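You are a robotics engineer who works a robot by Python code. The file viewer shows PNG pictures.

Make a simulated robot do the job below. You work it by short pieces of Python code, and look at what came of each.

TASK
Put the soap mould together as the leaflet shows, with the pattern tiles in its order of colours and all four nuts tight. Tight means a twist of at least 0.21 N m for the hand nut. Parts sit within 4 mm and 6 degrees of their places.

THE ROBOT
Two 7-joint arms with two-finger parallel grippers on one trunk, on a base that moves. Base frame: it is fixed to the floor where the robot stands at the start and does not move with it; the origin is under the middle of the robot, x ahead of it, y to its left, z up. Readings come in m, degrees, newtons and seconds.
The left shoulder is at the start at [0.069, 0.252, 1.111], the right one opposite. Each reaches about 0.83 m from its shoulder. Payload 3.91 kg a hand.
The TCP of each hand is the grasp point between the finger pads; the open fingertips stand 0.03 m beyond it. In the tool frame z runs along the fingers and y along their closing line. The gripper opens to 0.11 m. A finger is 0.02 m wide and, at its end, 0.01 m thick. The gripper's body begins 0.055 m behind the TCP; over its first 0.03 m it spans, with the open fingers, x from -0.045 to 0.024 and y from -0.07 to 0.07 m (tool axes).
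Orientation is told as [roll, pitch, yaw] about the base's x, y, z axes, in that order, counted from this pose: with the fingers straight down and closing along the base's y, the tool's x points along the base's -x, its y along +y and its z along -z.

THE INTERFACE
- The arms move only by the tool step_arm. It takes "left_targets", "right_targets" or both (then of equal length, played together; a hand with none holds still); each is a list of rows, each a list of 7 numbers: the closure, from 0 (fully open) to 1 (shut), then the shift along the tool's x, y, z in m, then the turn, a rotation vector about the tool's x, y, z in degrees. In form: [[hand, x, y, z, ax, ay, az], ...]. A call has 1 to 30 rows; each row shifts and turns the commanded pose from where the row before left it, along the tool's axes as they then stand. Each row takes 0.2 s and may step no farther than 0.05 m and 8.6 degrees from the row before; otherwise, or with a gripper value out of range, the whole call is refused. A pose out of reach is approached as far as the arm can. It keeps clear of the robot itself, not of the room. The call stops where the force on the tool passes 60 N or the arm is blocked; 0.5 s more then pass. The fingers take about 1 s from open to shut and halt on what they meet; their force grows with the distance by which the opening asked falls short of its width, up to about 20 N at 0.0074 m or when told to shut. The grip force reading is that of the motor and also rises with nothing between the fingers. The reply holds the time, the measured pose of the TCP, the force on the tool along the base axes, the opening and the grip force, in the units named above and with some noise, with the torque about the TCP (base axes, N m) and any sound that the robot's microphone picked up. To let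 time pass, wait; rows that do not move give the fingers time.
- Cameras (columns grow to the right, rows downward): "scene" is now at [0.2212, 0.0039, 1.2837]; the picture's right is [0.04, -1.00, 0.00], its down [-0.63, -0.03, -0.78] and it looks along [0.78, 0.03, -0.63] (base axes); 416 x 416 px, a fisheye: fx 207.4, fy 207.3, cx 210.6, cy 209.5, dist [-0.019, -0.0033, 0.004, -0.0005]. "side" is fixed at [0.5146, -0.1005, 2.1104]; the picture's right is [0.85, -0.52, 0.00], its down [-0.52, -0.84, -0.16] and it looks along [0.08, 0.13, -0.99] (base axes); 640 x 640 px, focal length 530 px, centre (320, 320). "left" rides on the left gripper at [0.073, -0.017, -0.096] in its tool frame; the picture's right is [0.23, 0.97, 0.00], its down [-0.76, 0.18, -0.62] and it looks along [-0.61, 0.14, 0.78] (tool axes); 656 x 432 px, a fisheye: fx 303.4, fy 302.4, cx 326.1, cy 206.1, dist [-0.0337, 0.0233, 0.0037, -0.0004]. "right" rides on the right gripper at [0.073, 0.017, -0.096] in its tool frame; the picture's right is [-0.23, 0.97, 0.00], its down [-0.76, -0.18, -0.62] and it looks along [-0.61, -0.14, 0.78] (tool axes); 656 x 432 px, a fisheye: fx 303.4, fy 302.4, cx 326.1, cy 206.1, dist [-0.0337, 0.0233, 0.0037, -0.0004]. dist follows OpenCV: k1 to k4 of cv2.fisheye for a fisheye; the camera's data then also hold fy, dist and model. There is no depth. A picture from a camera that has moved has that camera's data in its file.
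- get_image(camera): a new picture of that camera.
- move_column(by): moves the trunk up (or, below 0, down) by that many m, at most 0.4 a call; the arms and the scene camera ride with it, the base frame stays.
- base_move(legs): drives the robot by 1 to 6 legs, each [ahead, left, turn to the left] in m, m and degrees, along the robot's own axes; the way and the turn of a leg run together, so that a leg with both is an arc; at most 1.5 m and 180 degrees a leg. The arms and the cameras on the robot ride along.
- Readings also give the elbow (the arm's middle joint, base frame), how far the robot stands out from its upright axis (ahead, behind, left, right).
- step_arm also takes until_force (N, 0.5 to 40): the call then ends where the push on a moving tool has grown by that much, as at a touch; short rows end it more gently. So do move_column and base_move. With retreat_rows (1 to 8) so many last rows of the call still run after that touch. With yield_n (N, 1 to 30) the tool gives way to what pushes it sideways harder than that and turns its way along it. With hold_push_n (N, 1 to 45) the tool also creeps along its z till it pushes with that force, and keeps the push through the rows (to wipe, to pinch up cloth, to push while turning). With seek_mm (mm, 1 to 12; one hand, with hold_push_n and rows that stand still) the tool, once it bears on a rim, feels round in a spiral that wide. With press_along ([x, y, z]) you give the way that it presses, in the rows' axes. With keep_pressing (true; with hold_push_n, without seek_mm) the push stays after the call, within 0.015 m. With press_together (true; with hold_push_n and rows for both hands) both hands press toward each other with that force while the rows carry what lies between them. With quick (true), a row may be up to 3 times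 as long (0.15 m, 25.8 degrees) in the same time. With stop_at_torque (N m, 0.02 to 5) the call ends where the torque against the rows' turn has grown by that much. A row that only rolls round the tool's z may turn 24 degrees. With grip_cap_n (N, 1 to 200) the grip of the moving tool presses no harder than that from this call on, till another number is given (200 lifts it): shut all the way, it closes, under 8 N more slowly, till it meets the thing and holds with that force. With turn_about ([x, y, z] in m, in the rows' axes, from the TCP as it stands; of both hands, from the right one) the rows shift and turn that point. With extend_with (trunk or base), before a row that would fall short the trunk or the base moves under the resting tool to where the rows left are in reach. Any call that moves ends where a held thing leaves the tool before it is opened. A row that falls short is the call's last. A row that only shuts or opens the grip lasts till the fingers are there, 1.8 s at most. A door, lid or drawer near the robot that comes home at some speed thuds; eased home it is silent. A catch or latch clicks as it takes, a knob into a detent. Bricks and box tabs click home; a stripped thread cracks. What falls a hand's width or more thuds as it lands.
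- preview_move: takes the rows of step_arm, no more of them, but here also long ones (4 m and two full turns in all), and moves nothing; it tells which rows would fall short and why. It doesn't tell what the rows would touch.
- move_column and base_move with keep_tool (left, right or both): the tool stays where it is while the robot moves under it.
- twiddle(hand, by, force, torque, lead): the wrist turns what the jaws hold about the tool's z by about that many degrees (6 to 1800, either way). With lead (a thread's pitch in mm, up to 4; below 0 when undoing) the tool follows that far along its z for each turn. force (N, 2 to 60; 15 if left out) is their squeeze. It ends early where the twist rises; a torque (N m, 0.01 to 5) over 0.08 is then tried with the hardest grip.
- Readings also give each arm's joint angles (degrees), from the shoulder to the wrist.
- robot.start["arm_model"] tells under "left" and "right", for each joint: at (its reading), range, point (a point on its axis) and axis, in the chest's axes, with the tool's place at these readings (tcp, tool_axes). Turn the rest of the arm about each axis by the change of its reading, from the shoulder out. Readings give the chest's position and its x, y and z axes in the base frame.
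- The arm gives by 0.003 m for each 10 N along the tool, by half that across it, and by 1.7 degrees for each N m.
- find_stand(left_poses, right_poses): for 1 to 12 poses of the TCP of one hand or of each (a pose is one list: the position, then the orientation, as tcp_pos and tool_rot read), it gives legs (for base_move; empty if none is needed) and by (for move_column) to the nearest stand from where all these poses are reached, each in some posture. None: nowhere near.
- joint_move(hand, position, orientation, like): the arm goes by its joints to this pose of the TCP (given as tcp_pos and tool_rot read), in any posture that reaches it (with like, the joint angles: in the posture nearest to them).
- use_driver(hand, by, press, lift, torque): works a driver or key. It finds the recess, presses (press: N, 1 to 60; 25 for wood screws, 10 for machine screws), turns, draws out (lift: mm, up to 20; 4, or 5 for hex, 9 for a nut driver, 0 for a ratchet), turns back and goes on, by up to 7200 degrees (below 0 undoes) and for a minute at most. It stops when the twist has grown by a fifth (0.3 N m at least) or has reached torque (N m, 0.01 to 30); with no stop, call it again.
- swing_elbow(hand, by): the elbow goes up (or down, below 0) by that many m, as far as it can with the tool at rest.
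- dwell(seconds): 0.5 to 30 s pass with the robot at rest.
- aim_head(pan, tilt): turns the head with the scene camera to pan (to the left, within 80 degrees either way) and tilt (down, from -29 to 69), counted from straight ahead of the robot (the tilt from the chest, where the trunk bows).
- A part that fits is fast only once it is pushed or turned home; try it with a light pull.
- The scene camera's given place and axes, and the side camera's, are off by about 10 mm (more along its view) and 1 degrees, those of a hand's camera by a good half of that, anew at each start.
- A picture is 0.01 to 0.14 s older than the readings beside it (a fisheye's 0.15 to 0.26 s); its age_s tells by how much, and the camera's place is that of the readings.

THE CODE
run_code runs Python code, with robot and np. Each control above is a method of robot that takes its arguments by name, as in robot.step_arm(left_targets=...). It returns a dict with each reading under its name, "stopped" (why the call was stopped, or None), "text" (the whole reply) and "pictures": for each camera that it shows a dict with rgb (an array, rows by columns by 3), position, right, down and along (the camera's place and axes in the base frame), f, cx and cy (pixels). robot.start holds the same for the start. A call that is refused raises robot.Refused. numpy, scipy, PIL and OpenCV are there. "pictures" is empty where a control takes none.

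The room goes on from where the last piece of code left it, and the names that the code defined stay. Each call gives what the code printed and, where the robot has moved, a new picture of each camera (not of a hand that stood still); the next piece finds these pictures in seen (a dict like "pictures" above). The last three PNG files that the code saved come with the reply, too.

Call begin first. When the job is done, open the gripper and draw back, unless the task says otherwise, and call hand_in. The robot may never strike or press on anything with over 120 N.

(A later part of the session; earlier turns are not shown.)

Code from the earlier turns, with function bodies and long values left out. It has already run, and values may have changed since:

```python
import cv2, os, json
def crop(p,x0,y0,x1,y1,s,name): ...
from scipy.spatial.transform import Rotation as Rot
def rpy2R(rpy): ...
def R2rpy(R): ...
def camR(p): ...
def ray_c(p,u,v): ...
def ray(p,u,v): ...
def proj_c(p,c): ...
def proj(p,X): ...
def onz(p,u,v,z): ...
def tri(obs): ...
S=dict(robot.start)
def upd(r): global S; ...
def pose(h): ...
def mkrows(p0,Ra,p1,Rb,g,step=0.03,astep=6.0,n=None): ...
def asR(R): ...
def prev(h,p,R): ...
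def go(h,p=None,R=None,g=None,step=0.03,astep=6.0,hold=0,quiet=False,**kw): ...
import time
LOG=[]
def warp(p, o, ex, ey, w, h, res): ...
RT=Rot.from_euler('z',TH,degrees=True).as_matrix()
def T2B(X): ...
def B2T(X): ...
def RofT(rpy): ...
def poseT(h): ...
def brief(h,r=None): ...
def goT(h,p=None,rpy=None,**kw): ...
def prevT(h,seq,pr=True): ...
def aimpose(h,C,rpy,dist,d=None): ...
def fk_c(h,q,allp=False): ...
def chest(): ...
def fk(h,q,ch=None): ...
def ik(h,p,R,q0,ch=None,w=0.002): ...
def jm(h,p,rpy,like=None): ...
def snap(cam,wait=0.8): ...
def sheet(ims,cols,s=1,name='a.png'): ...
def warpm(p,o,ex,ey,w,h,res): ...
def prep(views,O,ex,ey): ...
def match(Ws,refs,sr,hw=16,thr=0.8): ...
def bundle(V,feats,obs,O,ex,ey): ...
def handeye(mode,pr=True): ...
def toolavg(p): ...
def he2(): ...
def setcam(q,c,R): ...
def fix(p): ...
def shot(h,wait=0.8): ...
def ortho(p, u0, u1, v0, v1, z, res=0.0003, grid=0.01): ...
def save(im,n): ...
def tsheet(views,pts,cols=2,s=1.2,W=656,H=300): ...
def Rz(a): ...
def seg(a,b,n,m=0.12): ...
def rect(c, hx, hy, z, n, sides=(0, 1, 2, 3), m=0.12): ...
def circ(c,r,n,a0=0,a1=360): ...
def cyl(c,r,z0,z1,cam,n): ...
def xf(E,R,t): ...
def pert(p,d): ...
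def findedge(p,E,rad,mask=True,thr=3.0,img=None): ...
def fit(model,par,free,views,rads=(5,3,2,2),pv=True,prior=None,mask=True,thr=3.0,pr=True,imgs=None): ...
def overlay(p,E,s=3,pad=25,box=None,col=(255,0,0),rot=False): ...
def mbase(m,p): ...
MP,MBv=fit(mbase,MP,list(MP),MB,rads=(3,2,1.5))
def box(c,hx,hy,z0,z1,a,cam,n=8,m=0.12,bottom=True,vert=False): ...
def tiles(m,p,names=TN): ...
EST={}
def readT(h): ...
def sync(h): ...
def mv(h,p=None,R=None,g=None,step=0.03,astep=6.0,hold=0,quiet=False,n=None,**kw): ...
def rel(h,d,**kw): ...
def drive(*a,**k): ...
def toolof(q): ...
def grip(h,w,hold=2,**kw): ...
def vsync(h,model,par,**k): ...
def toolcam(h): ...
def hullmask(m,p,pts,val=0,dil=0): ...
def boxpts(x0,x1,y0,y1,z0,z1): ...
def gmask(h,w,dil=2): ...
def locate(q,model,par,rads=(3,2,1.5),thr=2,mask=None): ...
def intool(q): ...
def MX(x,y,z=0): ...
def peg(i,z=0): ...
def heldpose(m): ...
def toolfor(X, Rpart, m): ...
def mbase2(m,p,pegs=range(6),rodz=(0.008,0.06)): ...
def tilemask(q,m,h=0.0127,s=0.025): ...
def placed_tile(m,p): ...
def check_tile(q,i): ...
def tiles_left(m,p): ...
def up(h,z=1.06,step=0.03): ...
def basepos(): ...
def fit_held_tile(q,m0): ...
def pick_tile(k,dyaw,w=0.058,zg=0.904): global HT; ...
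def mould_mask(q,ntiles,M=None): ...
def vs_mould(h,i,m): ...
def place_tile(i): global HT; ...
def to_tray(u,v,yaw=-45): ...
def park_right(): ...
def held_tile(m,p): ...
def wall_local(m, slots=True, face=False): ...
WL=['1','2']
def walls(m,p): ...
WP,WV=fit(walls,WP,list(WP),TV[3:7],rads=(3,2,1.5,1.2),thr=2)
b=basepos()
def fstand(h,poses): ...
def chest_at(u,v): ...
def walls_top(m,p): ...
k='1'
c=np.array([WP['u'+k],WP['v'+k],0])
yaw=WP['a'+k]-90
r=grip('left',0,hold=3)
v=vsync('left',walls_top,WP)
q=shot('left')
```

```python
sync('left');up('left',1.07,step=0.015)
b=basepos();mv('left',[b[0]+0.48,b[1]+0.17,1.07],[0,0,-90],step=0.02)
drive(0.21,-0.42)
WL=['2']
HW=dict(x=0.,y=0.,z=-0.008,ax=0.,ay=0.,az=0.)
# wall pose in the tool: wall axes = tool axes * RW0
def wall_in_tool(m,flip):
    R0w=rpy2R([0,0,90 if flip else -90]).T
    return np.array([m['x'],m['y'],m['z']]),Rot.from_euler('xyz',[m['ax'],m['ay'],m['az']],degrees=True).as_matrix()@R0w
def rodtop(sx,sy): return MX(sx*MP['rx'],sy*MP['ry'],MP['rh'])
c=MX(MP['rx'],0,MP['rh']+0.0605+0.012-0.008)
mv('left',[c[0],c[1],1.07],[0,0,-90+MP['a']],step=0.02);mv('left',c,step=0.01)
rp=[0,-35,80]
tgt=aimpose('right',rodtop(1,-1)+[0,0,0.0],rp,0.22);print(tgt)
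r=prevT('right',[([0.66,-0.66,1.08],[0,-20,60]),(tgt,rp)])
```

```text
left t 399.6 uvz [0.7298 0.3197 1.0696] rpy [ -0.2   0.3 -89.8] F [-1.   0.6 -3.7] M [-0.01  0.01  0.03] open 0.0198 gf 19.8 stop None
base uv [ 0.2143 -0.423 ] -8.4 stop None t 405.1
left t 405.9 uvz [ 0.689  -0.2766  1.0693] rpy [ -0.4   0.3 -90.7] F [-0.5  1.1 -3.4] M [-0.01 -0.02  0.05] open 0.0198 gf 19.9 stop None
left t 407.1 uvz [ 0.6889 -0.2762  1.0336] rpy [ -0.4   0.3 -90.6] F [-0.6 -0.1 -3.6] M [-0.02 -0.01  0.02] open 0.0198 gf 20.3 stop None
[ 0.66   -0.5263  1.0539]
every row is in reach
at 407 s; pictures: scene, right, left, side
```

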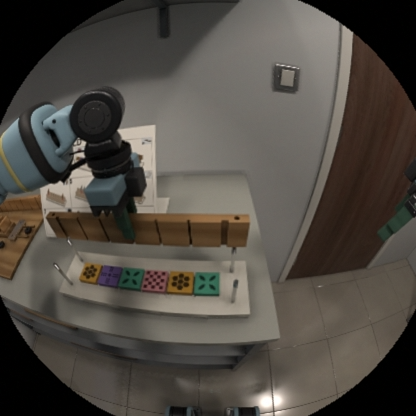

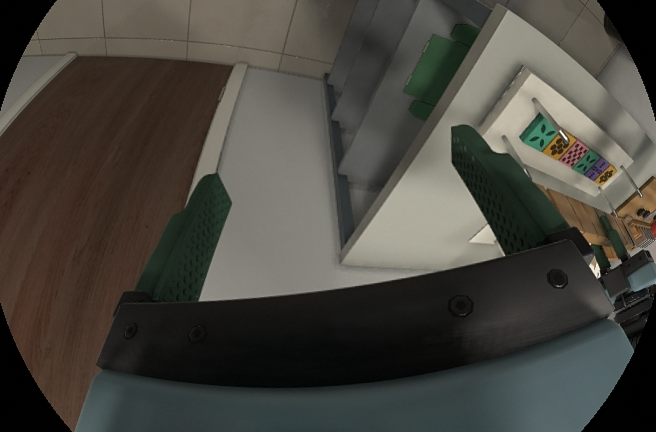

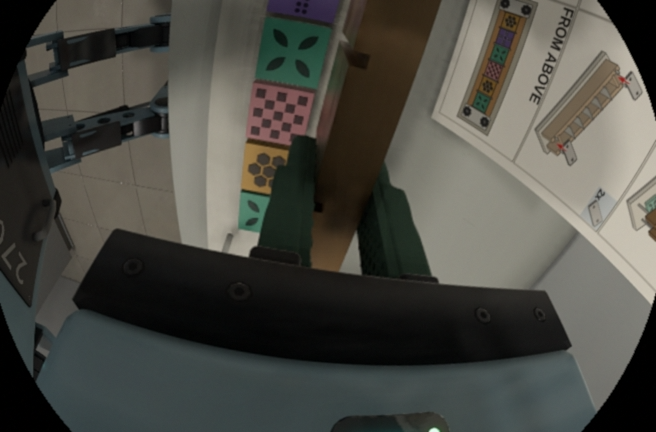

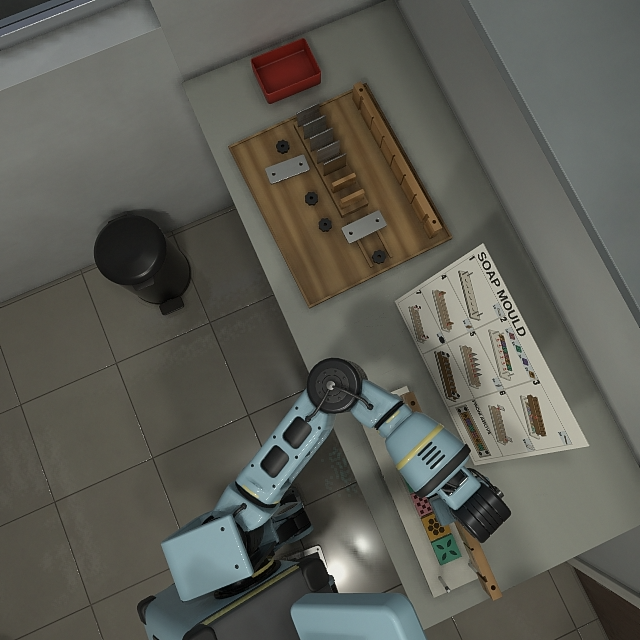

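```python
L0=shot('left')
mv('right',[0.66,-0.68,1.08],[0,-20,60]);mv('right',[0.672,-0.555,1.03],[0,-38,85]);RA=shot('right')
rp2=[0,-35,35]
r=prevT('right',[([0.60,-0.56,1.04],[0,-35,50]),([0.585,-0.47,1.03],rp2)])
mv('right',[0.60,-0.56,1.04],[0,-35,50]);mv('right',[0.585,-0.47,1.03],rp2);RB=shot('right')
def wall_edges(m,k,H=0.0605,dense=1):
    # k: camera place in the wall's axes
    T=m['T']/2;Lh=m['Lw']/2;E=[]
    if k[2]>0.01: E.append(wall_local(m))
    else:
        E.append(seg([np.sign(k[0])*T,-Lh,0],[np.sign(k[0])*T,Lh,0],60,0.01))
    sx=np.sign(k[0]);sy=np.sign(k[1])
    if abs(k[0])>T+0.005:
        E.append(seg([sx*T,-Lh,-H],[sx*T,Lh,-H],70,0.01))
        for s in(-1,1): E.append(seg([sx*T,s*Lh,0],[sx*T,s*Lh,-H],8,0.1))
        if sx<0 and abs(k[0])>0.06:
            for y,w in [(-m['ey'],m['ew'])]+[((i-2)*m['sp'],m['sw']) for i in range(5)]+[(m['ey'],m['ew'])]:
                if abs(y-k[1])<1.5*abs(k[0]):
                    for s in(-1,1): E.append(seg([-T,y+s*w/2,0],[-T,y+s*w/2,-H],6,0.1))
    if abs(k[1])>Lh+0.01:
        E.append(seg([-T,sy*Lh,-H],[T,sy*Lh,-H],6,0.15))
        for s in((-sx,) if abs(k[0])>T+0.005 else (-1,1)): E.append(seg([s*T,sy*Lh,0],[s*T,sy*Lh,-H],10,0.1))
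    return np.vstack(E)
def wpose(m):
    return np.array([m['wu'],m['wv'],m['wz']]),Rot.from_euler('xyz',[m['awx'],m['awy'],m['awz']],degrees=True).as_matrix()
def held_wall(m,p):
    t,R=wpose(m);return xf(wall_edges(WP,p['kw'],m['H']),R,t)
def wall_guess(flip):
    a,A=readT('left');t,Rw=wall_in_tool(HW,flip);t=a+A@t;e=Rot.from_matrix(A@Rw).as_euler('xyz',degrees=True)
    return dict(wu=t[0],wv=t[1],wz=t[2],awx=e[0],awy=e[1],awz=e[2],H=0.0605)
def setk(views,m):
    t,R=wpose(m)
    for p in views: p['kw']=R.T@(p['position']-t)
W=wall_guess(False);setk([RA,RB,L0],W)
sheet([overlay(p,np.vstack([held_wall(W,p),mbase2(MP,p,pegs=[])]),s=2.3,box=(0,0,656,300)) for p in(RA,RB)],1,1,'a.png')
```

```text
right t 409.6 uvz [ 0.6588 -0.6799  1.0798] rpy [  0.2 -20.   60.1] F [ 0.2 -0.6  0.3] M [ 0.   -0.01 -0.01] open 0.1102 gf 0.1 stop None
right t 411.3 uvz [ 0.6705 -0.5559  1.0299] rpy [ -0.2 -38.2  85.3] F [ 0.6 -0.  -0.1] M [0.01 0.   0.  ] open 0.1102 gf 0.0 stop None
every row is in reach
right t 413.7 uvz [ 0.5988 -0.56    1.0411] rpy [  0.1 -35.2  49.7] F [ 0.9 -0.4 -0.6] M [-0.02  0.01 -0.02] open 0.1102 gf 0.0 stop None
right t 415.0 uvz [ 0.5841 -0.4699  1.0295] rpy [  0.  -35.   34.7] F [ 0.1 -0.6  0.1] M [ 0.02  0.   -0.01] open 0.1102 gf 0.1 stop None
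at 416 s; pictures: scene, right, side, a.png
```

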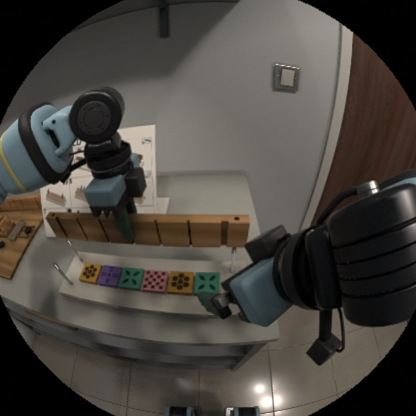

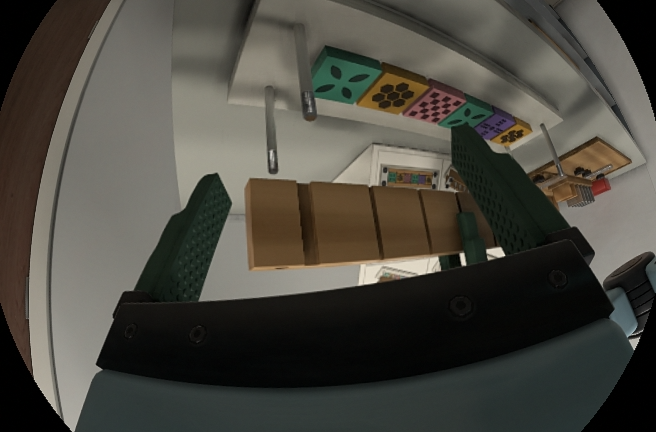

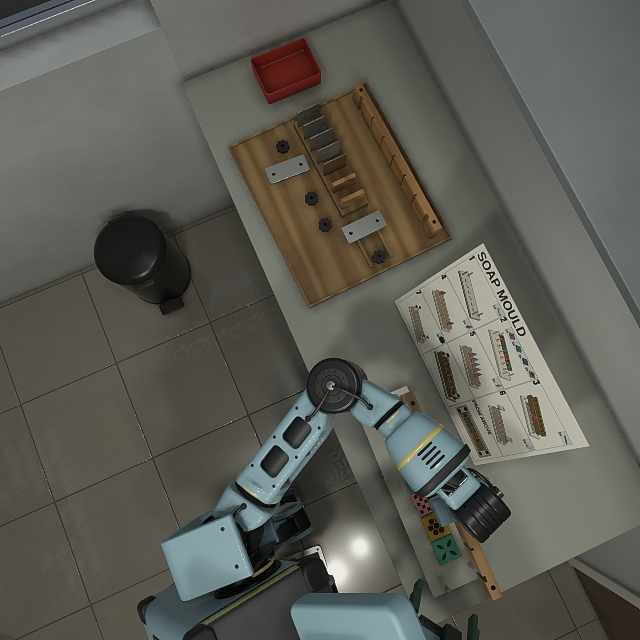

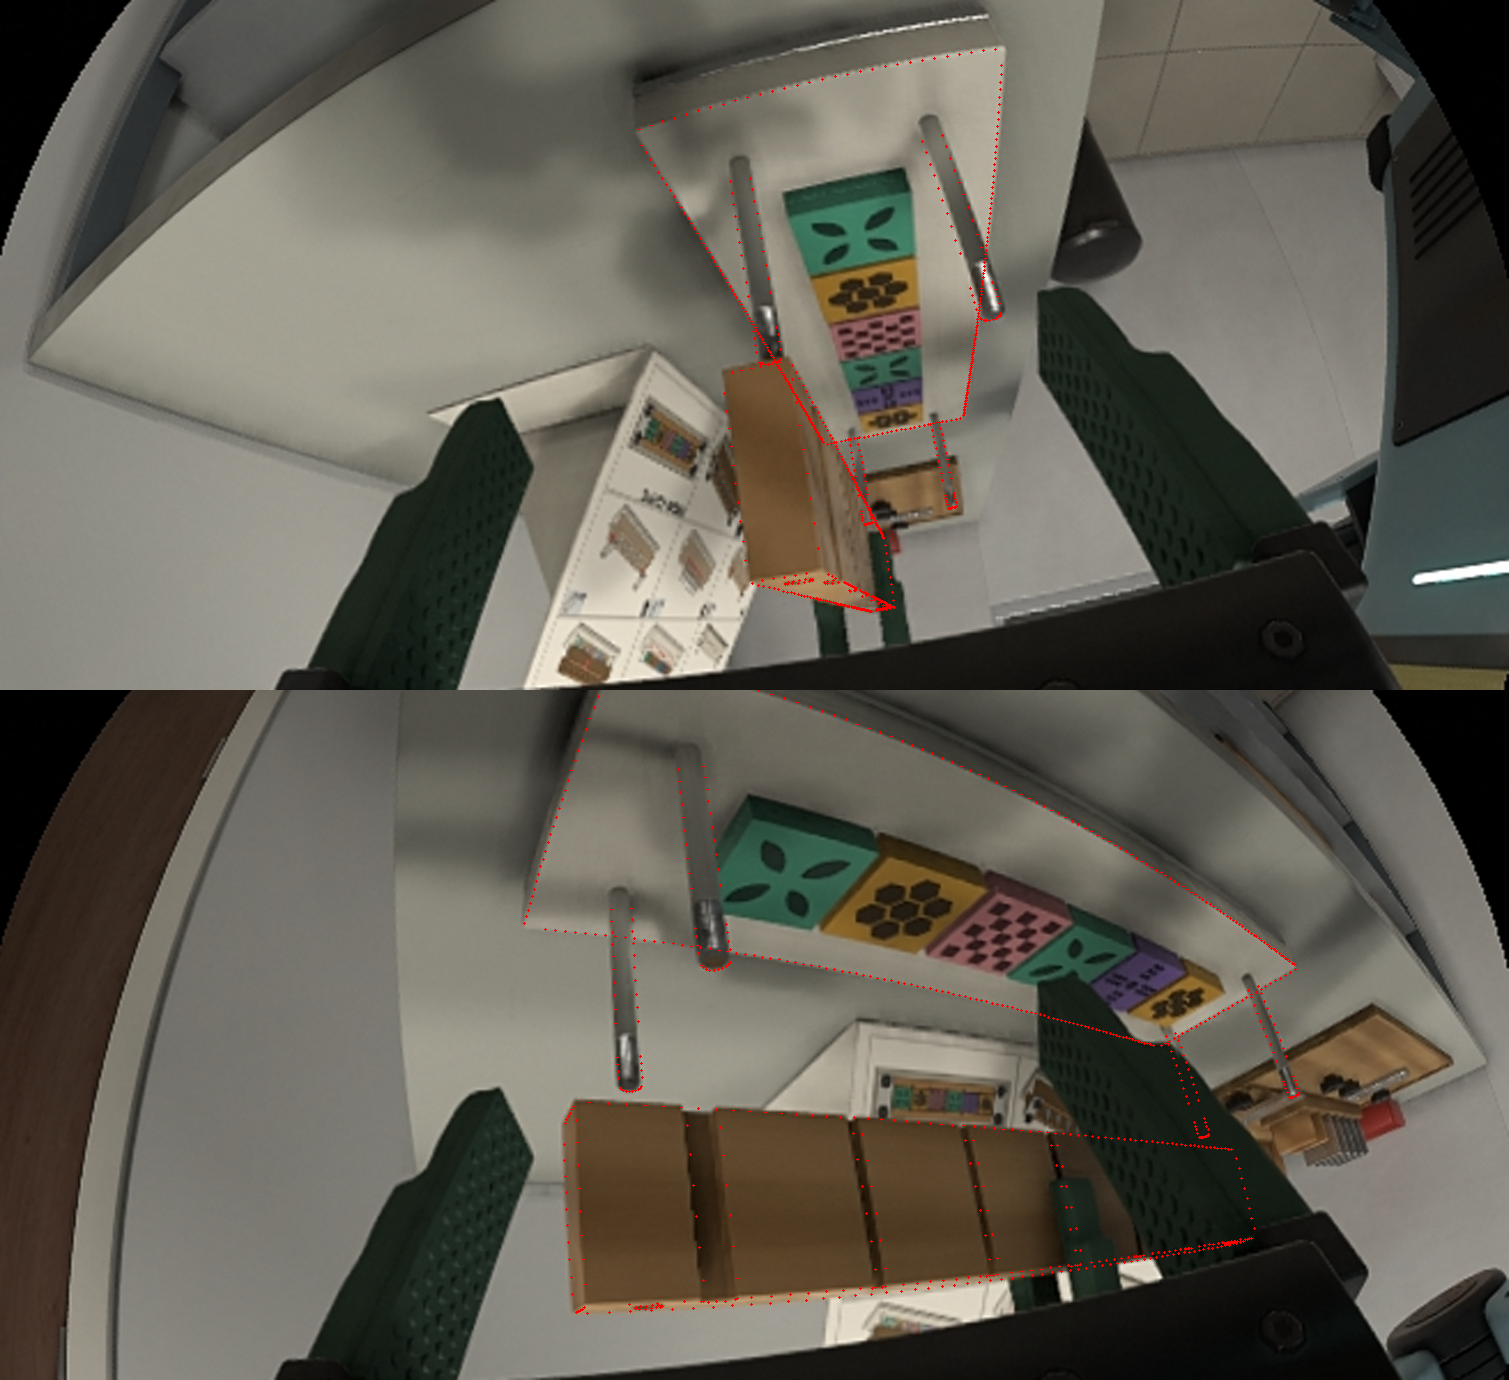

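```python
def occluded(cam,X,boxes,eps=0.0006):
    hid=np.zeros(len(X),bool)
    for c,R,h in boxes:
        o=R.T@(cam-c);d=(X-cam)@R;h=np.maximum(np.array(h)-eps,1e-4)
        with np.errstate(divide='ignore',invalid='ignore'):
            t1=(-h-o)/d;t2=(h-o)/d
        tn=np.minimum(t1,t2).max(1);tf=np.maximum(t1,t2).min(1)
        hid|=(tn<tf)&(tn<1)&(tf>0)
    return hid
def hand_boxes(h,a,A,w):
    B=[(a+A@np.array([-0.01,0,-0.09]),A,[0.037,0.074,0.037]),(a+A@np.array([0,0,-0.18]),A,[0.05,0.05,0.07])]
    for s in(-1,1):
        B.append((a+A@np.array([0,s*(w/2+0.006),0.015]),A,[0.012,0.0075,0.017]))
        B.append((a+A@np.array([0,s*(w/2+0.012),-0.025]),A,[0.014,0.0135,0.03]))
    return B
def other_hand(p):
    h='left' if p['cam']!='left' else 'right';a,A=p['hands'][h]
    return hand_boxes(h,B2T(a),RT.T@A,p.get('opens',{}).get(h,S[h+'_opening']))
_snap=snap
def snap(cam,wait=0.8):
    p=_snap(cam,wait);p['opens']={h:S[h+'_opening'] for h in('left','right')};return p
def withvis(model,boxfn,par,views):
    # freeze which samples each view can see
    key=object()
    for p in views:
        E=model(par,p);p.setdefault('vis',{});p['vis']=dict(p['vis']);p['vis'][key]=~occluded(p['position'],E[:,:3],boxfn(par)+other_hand(p))
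    return lambda m,p: model(m,p)[p['vis'][key]]
TL_={}
for i in range(6): TL_.update({'tx%d'%i:0.,'ty%d'%i:0.,'at%d'%i:0.})
TL_['th']=0.013
def tile_frame(m,i): return MX(m['tx%d'%i],(2.5-i)*MP['pitch']+m['ty%d'%i]),Rz(MP['a']+m['at%d'%i])
def tile_edges(m,p):
    out=[]
    for i in range(6):
        t,R=tile_frame(m,i);k=Rz(MP['a']).T@(p['p0']-peg(i))
        sides=[0,2]+([1] if (i==0 or (k[1]>0.03 and k[1]<0.8*k[2]) or (k[1]<0.03 and -k[1]<0.5*k[2])) else [])+([3] if (i==5 or (k[1]<-0.03 and -k[1]<0.8*k[2]) or (k[1]>-0.03 and k[1]<0.5*k[2])) else [])
        out.append(xf(rect([0,0],0.02493,0.02493,m['th'],7,sides=sides,m=0.1),R,t))
    return np.vstack(out)
def mould_boxes(m):
    B=[(MX(0,0,-0.01),Rz(MP['a']),[MP['W']/2,MP['L']/2,0.01])]
    for i in range(6):
        t,R=tile_frame(m,i);B.append((t+[0,0,0.0065],R,[0.025,0.025,0.0065]))
    return B
def wall_box(t,R,H=0.0605): return (t+R@np.array([0,0,-H/2]),R,[0.01,0.208,H/2])
def scene_wall(m,p): return np.vstack([mbase2(MP,p,pegs=[]),tile_edges(m,p),held_wall(m,p)])
def boxes_wall(m): return mould_boxes(m)+[wall_box(*wpose(m))]
def prepv(views):
    for p in views: p['p0']=p['position'].copy()
    return [gmask(p['cam'],p['open']) for p in views]
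r=prevT('right',[([0.555,-0.30,1.04],[0,-35,50])])
if 'every' in r['text']: mv('right',[0.555,-0.30,1.04],[0,-35,50])
RC=shot('right')
views=[L0,RA,RB,RC];masks=prepv(views);m=dict(TL_,**W);setk(views,m)
mod=withvis(scene_wall,boxes_wall,m,views)
t0=time.time();m,vv=fit(mod,m,[k for k in m],views,rads=(3,2,1.5),mask=masks,thr=2,prior={k:0.7 for k in TL_});print(time.time()-t0)
def holes(m):
    t,R=wpose(m);out=[]
    sx=np.sign((Rz(MP['a']).T@(t-MX(0,0)))[0])
    for sy in(1,-1):
        s=sy*np.sign(R[1,1]);out.append(Rz(MP['a']).T@(t+R@np.array([0,s*0.187,-m['H']])-rodtop(sx,sy))*1000)
    print('hole-rod (mm) left',np.round(out[0],2),'right',np.round(out[1],2));return np.array(out)
holes(m);holes(W)
sheet([overlay(p,mod(m,p),s=2.3,box=(0,0,656,300)) for p in(vv[0],vv[3])],1,1,'a.png')
```

```text
every row is in reach
right t 417.4 uvz [ 0.5554 -0.2992  1.0415] rpy [  0.1 -34.9  49.9] F [ 0.7 -0.7 -0.8] M [ 0.01 -0.02  0.02] open 0.1102 gf 0.0 stop None
{'tx0': 0.24, 'ty0': -0.03, 'at0': 0.04, 'tx1': -0.09, 'ty1': -0.47, 'at1': -0.01, 'tx2': 0.33, 'ty2': -0.19, 'at2': 0.25, 'tx3': -0.4, 'ty3': 0.27, 'at3': 0.21, 'tx4': 0.18, 'ty4': -0.35, 'at4': 0.01, 'tx5': 0.04, 'ty5': 0.53, 'at5': -0.15, 'th': 13.33, 'wu': 689.67, 'wv': -275.99, 'wz': 1042.15, 'awx': 0.45, 'awy': 0.19, 'awz': -0.69, 'H': 61.53} n [169, 607, 560, 647] med px [0.15, 0.22, 0.18, 0.17]
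 view shifts mm [[0.6, 0.2, 0.3], [1.0, 0.9, -0.1], [-0.3, 0.3, 0.3], [0.5, 0.0, 0.4]]
23.08647394180298
hole-rod (mm) left [ 0.65  0.93 12.1 ] right [1.93 0.76 9.16]
hole-rod (mm) left [-0.25  0.64 12.29] right [ 1.01  0.46 10.33]
at 418 s; pictures: scene, right, side, a.png
```

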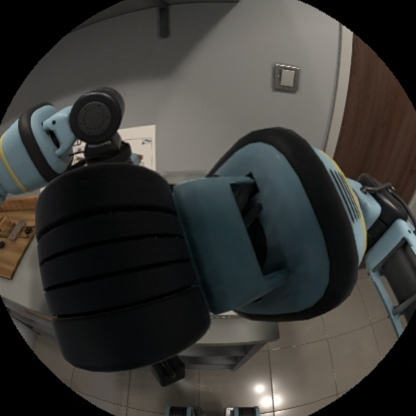

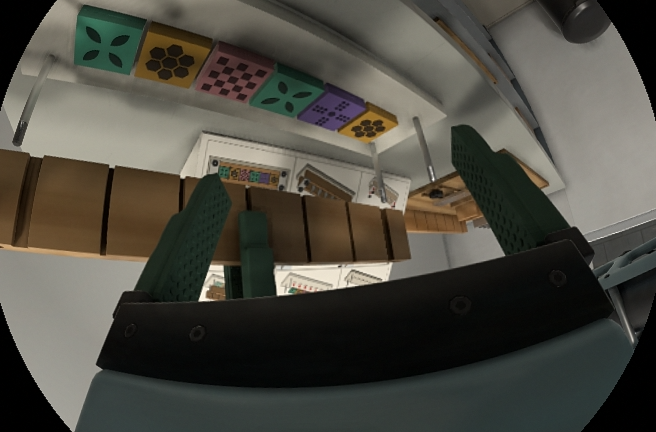

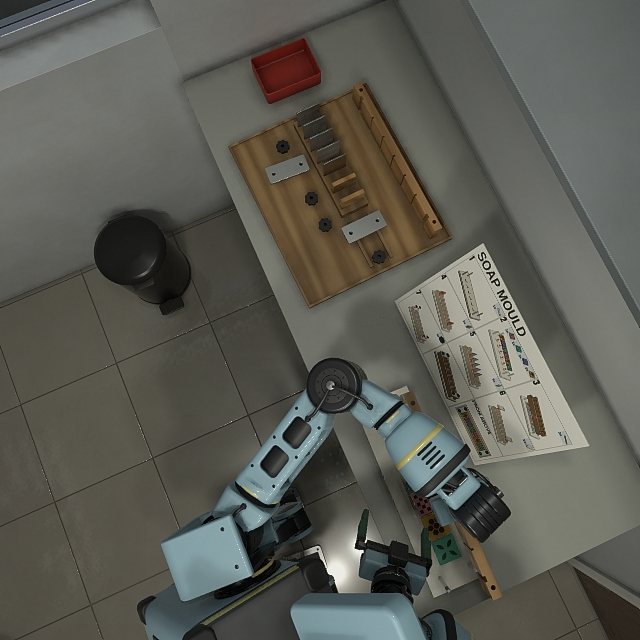

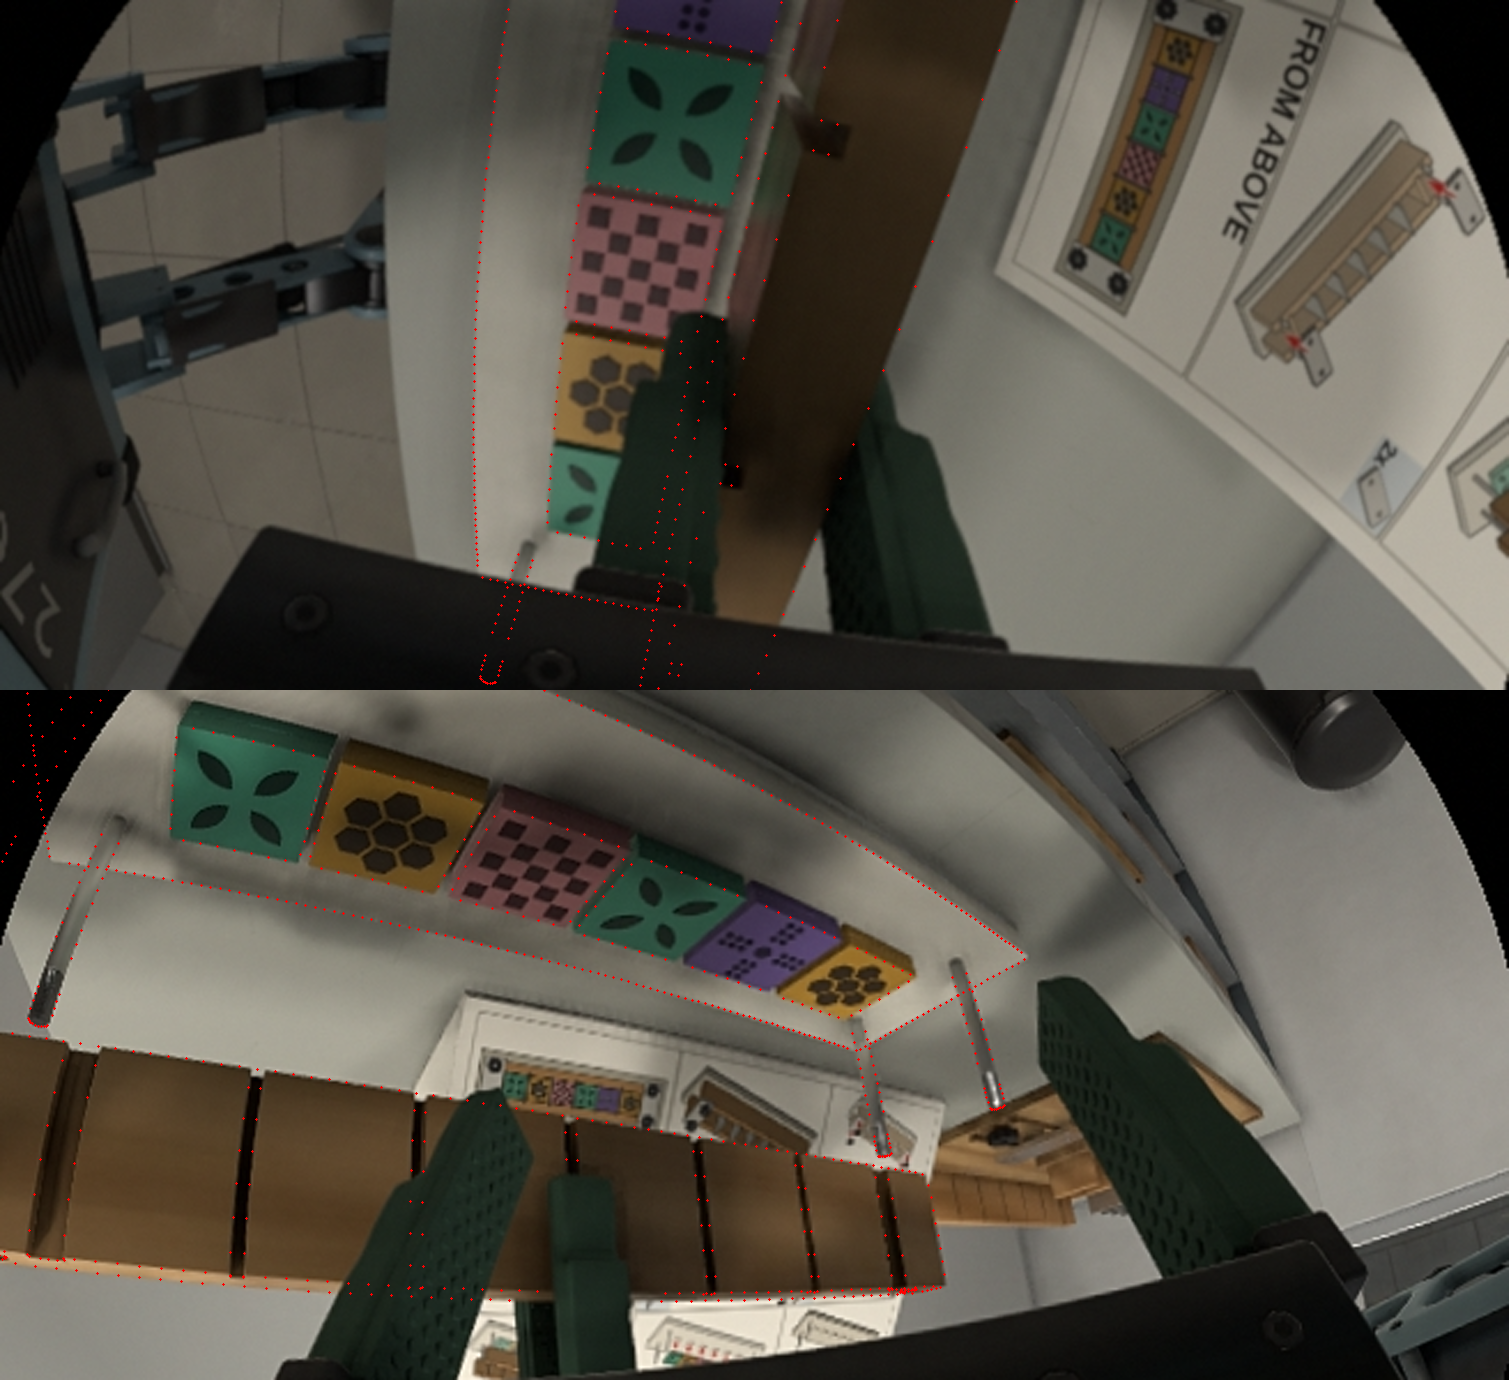

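```python
TL_={k:m[k] for k in TL_};WH=m['H']
a,A=toolof(vv[0]);t,R=wpose(m);WIH=(A.T@(t-a),A.T@R);print(WIH[0]*1000,Rot.from_matrix(WIH[1]@rpy2R([0,0,-90])).as_euler('xyz',degrees=True))
mv('right',[0.57,-0.47,1.05],[0,-35,50],quiet=True);mv('right',[0.60,-0.57,1.05],[0,-35,60],quiet=True);mv('right',[0.672,-0.555,1.03],[0,-38,85])
def wdict(t,R):
    e=Rot.from_matrix(R).as_euler('xyz',degrees=True);return dict(TL_,wu=t[0],wv=t[1],wz=t[2],awx=e[0],awy=e[1],awz=e[2],H=WH)
WFREE=['wu','wv','wz','awx','awy','awz']
def measure_wall(extra=(),show=True,useR=True):
    global WM
    Lq=shot('left');views=[Lq]+([shot('right',0)] if useR else [])+list(extra);masks=prepv(views)
    m=wdict(Lq['tp']+Lq['tR']@WIH[0],Lq['tR']@WIH[1]);setk(views,m);m0=dict(m)
    mod=withvis(scene_wall,boxes_wall,m,views)
    m,vv=fit(mod,m,WFREE,views,rads=(3,2,1.5),mask=masks,thr=2,pr=False,prior=dict(wu=1,wv=1,wz=1,awx=0.3,awy=0.2,awz=0.2))
    print('by readings: ',end='');holes(m0)
    a,A=toolof(vv[0]);print('by left cam: ',end='');holes(wdict(a+A@WIH[0],A@WIH[1]))
    print('joint fit:   ',end='');h=holes(m);print('   lean',np.round([m['awx'],m['awy'],m['awz']],2))
    if show: sheet([overlay(p,mod(m,p),s=2,box=(0,0,656,300)) for p in vv[:2]],1,1,'a.png')
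    WM=m;return m,h
def wall_target(sx,dz,tilt=0.0,flip=False):
    R=Rz(MP['a'])@Rot.from_euler('x',tilt,degrees=True).as_matrix()@(Rz(180) if flip else np.eye(3))
    return MX(sx*MP['rx'],0,MP['rh']+dz)+R@np.array([0,0,WH]),R
def move_wall(m,tR,**kw):
    # apply to the hand the motion that takes the wall from its measured pose to tR
    t,R=wpose(m);dR=tR[1]@R.T
    if 'left' not in EST: sync('left')
    a,A=EST['left'];a0=t-R@WIH[1].T@WIH[0];a1=tR[0]+dR@(a0-t)
    return mv('left',a+(a1-a0),dR@A,**kw)
m,h=measure_wall()
for it in range(3):
    move_wall(m,wall_target(1,0.005,0.45),step=0.004,quiet=True);m,h=measure_wall()
    if np.abs(h[:,:2]).max()<0.35:break
```

```text
[-0.1349 -0.0337 -7.6646] [-0.1196  0.1684  0.0826]
right t 422.5 uvz [ 0.6709 -0.5542  1.0295] rpy [  0.2 -38.2  84.8] F [-0.5  0.7  0.1] M [ 0.01 -0.01  0.  ] open 0.1102 gf 0.1 stop None
by readings: hole-rod (mm) left [ 0.07  0.76 11.38] right [0.99 0.58 9.2 ]
by left cam: hole-rod (mm) left [ 0.9   1.35 11.39] right [2.1  1.17 8.97]
joint fit:   hole-rod (mm) left [ 0.9   1.05 11.01] right [2.   0.87 9.23]
   lean [ 0.27  0.26 -0.72]
by readings: hole-rod (mm) left [0.44 0.14 6.86] right [-1.74 -0.04  4.21]
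by left cam: hole-rod (mm) left [0.98 0.51 6.74] right [-0.95  0.34  3.94]
joint fit:   hole-rod (mm) left [1.05 0.16 6.62] right [-1.17 -0.01  4.11]
   lean [ 0.38 -0.25 -1.23]
by readings: hole-rod (mm) left [-0.8   0.01  6.49] right [ 0.32 -0.17  3.94]
by left cam: hole-rod (mm) left [-0.44  0.44  6.37] right [0.82 0.26 3.63]
joint fit:   hole-rod (mm) left [-0.39  0.49  6.12] right [0.66 0.31 3.9 ]
   lean [ 0.34 -0.2  -0.73]
by readings: hole-rod (mm) left [-0.57  0.62  6.98] right [0.47 0.45 4.38]
by left cam: hole-rod (mm) left [-0.53  0.65  6.6 ] right [0.68 0.47 3.95]
joint fit:   hole-rod (mm) left [-0.49  0.32  6.3 ] right [0.49 0.15 3.82]
   lean [ 0.38  0.29 -0.74]
at 427 s; pictures: scene, right, left, side, a.png
```

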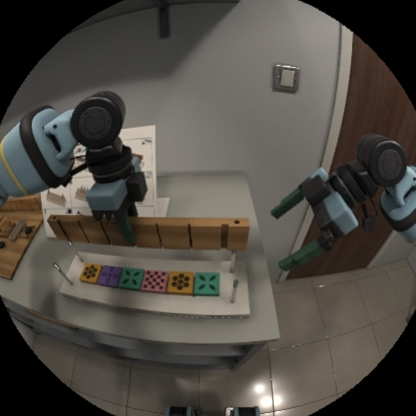

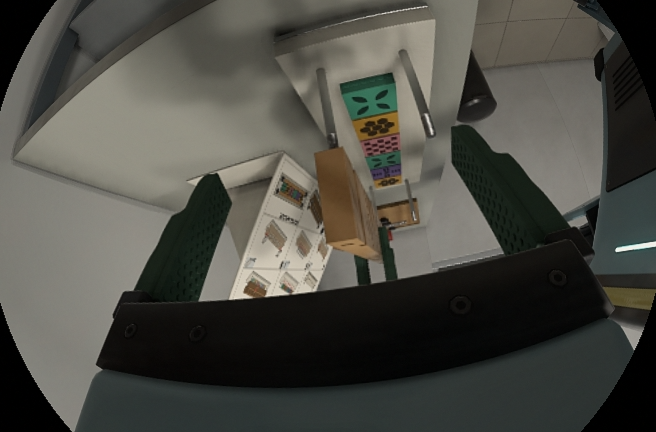

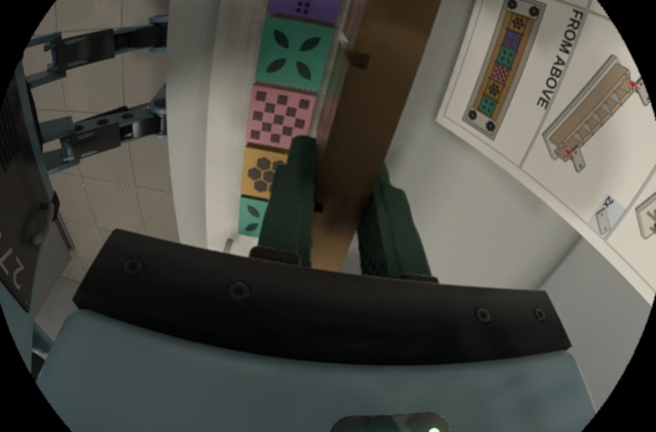

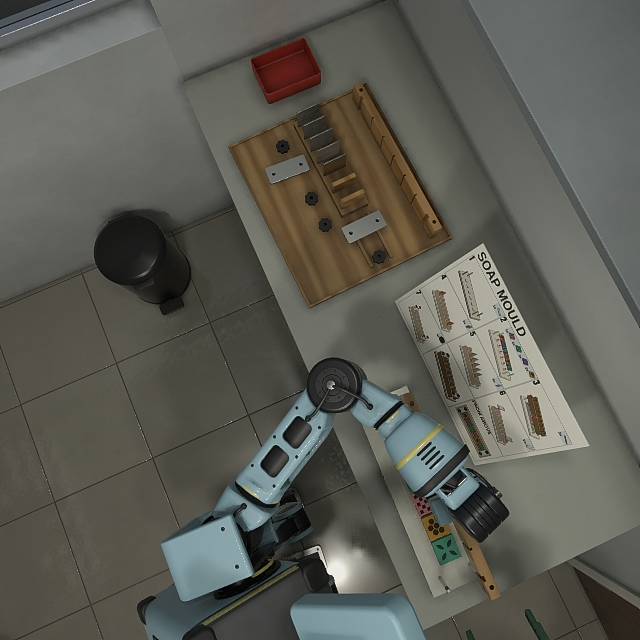

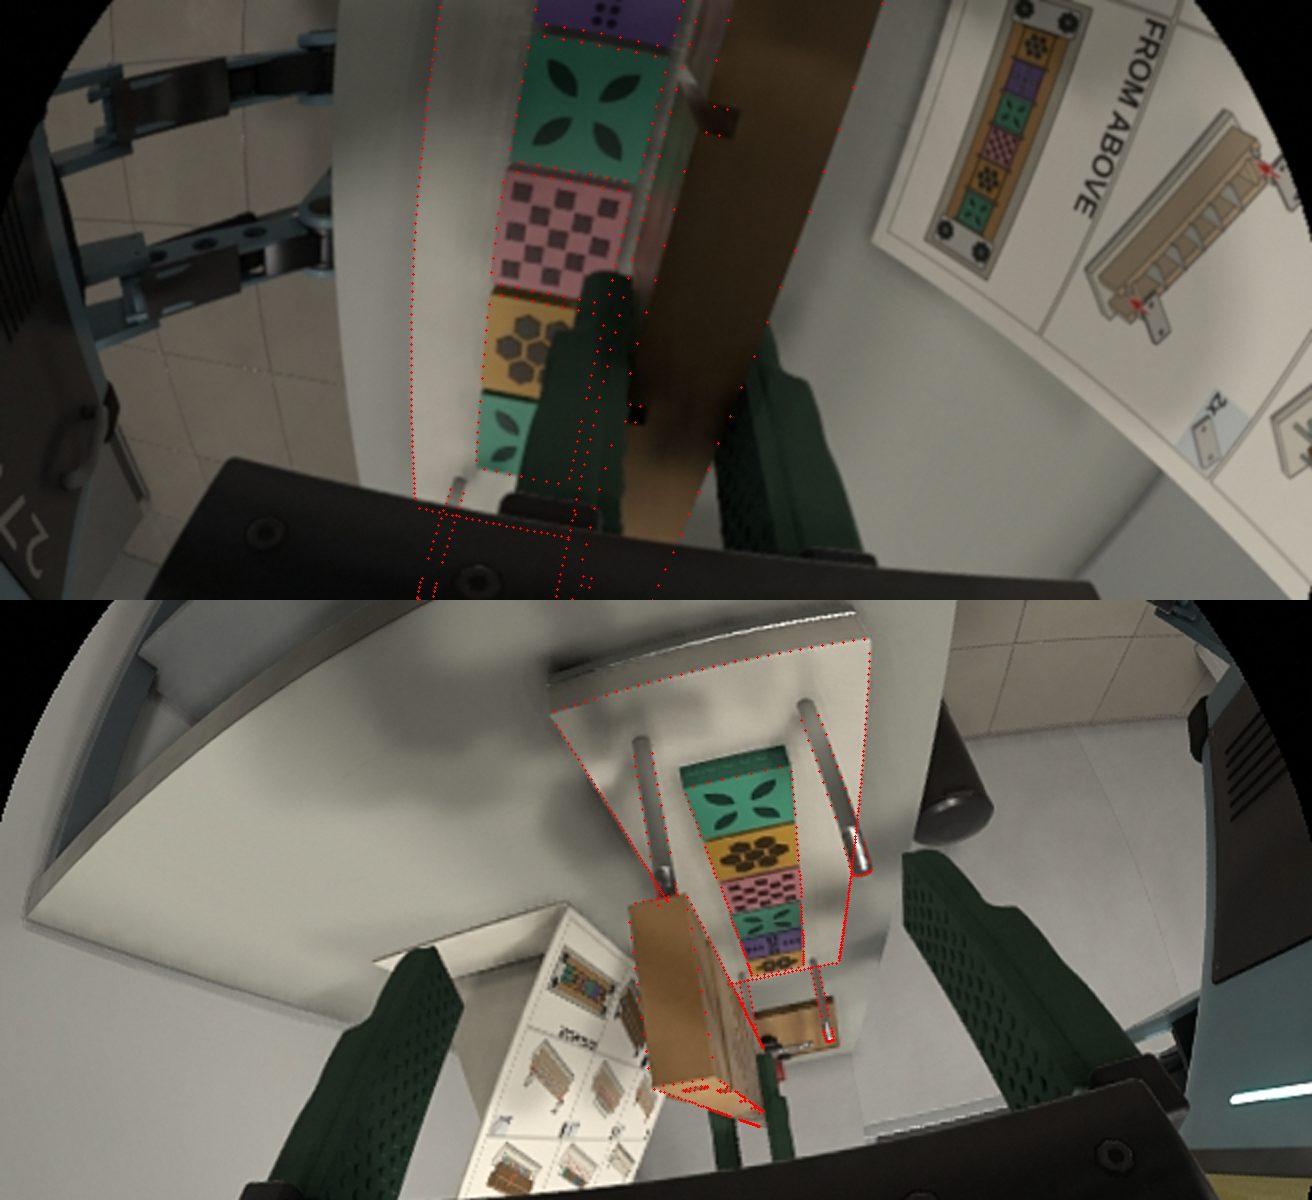

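```python
r=rel('left',[0,0,-0.012],step=0.001,until_force=2.5)
m,h=measure_wall();brief('left')
```

```text
left t 430.0 uvz [ 0.6882 -0.2762  1.0179] rpy [ -0.4   0.2 -90.7] F [ 0.1 -0.1 -2.5] M [-0.02  0.03 -0.02] open 0.0198 gf 19.9 stop None
by readings: hole-rod (mm) left [-0.37  0.28 -4.89] right [ 0.29  0.1  -7.61]
by left cam: hole-rod (mm) left [-0.08  0.6  -5.26] right [ 0.85  0.43 -8.16]
joint fit:   hole-rod (mm) left [ 0.07  0.19 -5.72] right [ 0.65  0.01 -8.12]
   lean [ 0.37  0.29 -0.8 ]
left t 430.8 uvz [ 0.6883 -0.2764  1.0179] rpy [ -0.4   0.2 -90.7] F [ 0.3 -0.2 -3.2] M [-0.02 -0.01  0.02] open 0.0198 gf 19.7 stop None
at 431 s; pictures: scene, left, side, a.png
```

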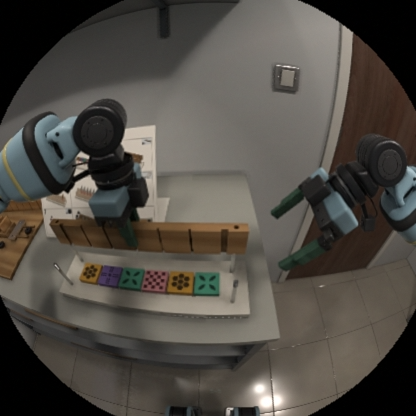

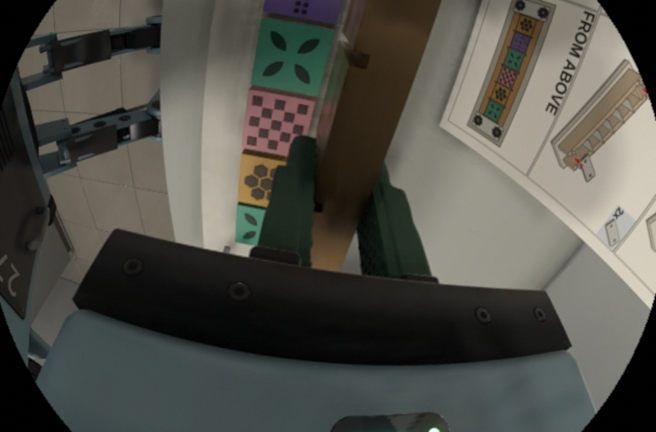

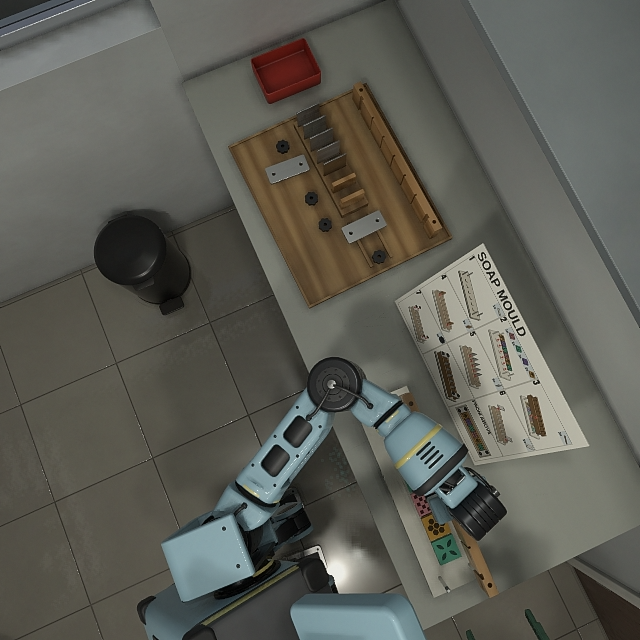

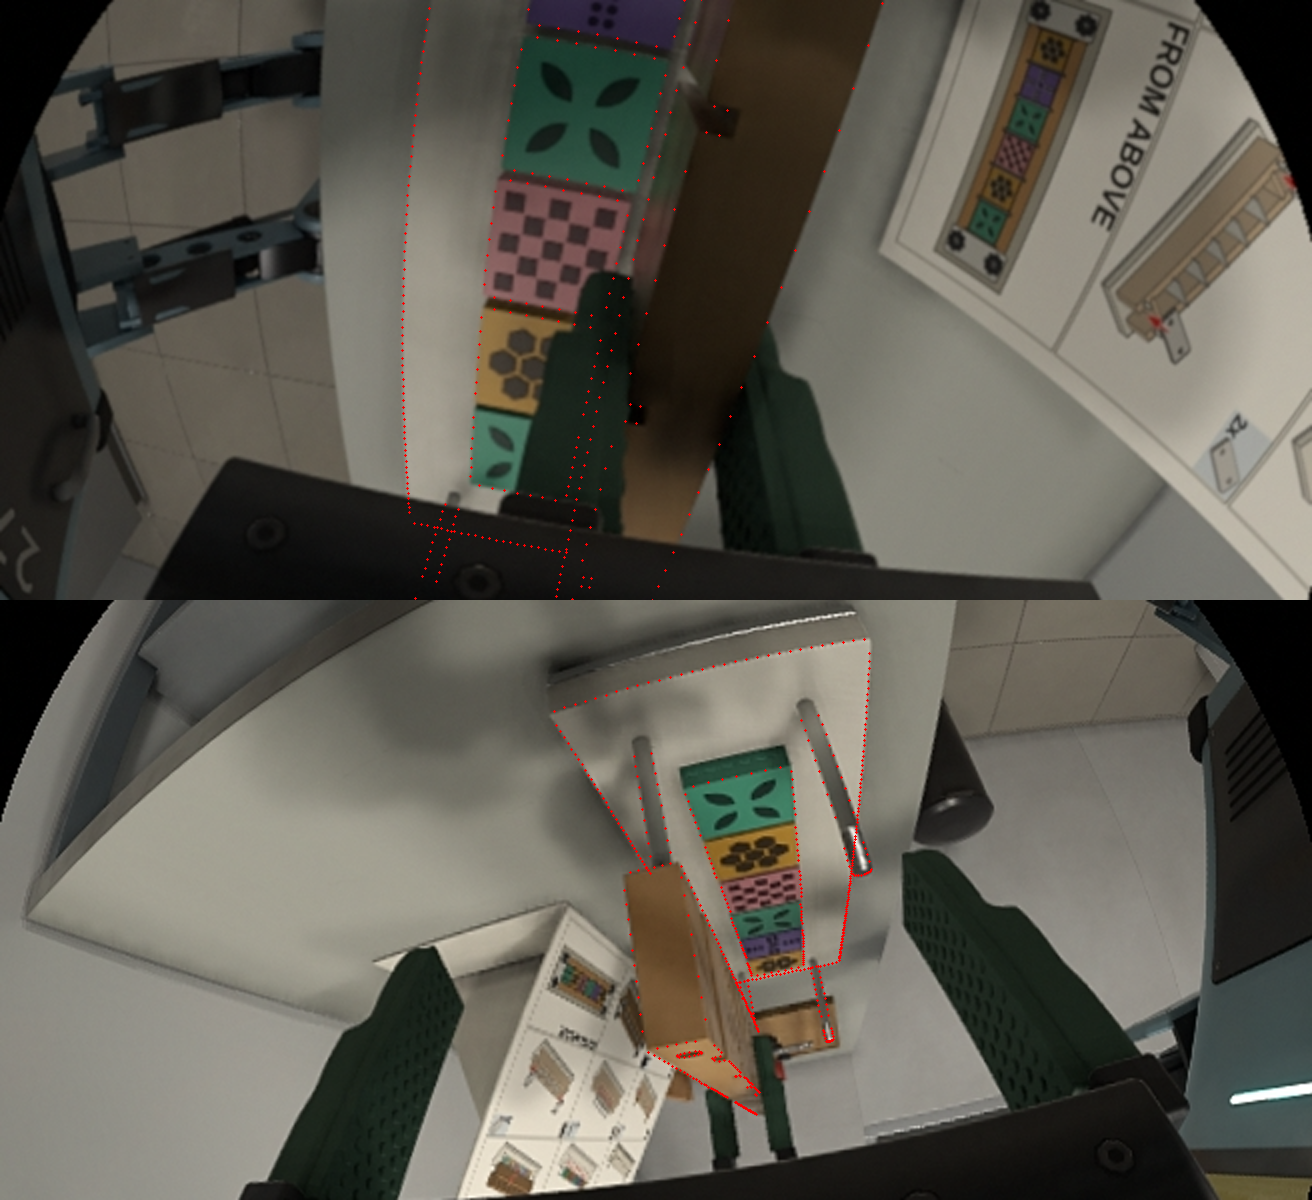

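```python
r=move_wall(m,wall_target(1,-0.035,0.1),step=0.003,until_force=4)
m,h=measure_wall()
if not r['stopped']:
    r=move_wall(m,wall_target(1,-0.064,0.0),step=0.003,until_force=4)
    m,h=measure_wall()
brief('left')
```

```text
left t 432.8 uvz [ 0.6869 -0.2771  1.0022] rpy [ -0.3  -0.1 -90.9] F [ 0.  -3.5 -3.6] M [-0.05 -0.05 -0.01] open 0.0198 gf 19.7 stop stopped in row 7 (left hand): the force on the tool changed by as much as was asked; the commanded pose now lies on the row's line, as far along as the tool got
by readings: hole-rod (mm) left [ -1.14  -0.66 -20.63] right [ -1.55  -0.84 -21.58]
by left cam: hole-rod (mm) left [ -0.18  -0.38 -21.42] right [ -0.27  -0.57 -22.55]
joint fit:   hole-rod (mm) left [  0.31   0.08 -17.44] right [ -0.71   0.03 -27.58]
   lean [ 1.55  0.12 -1.05]
left t 433.6 uvz [ 0.6869 -0.2771  1.0021] rpy [ -0.3  -0.1 -90.9] F [-0.6 -4.2 -4.8] M [-0.1  -0.01  0.03] open 0.0198 gf 20.3 stop None
at 434 s; pictures: scene, left, side, a.png
```

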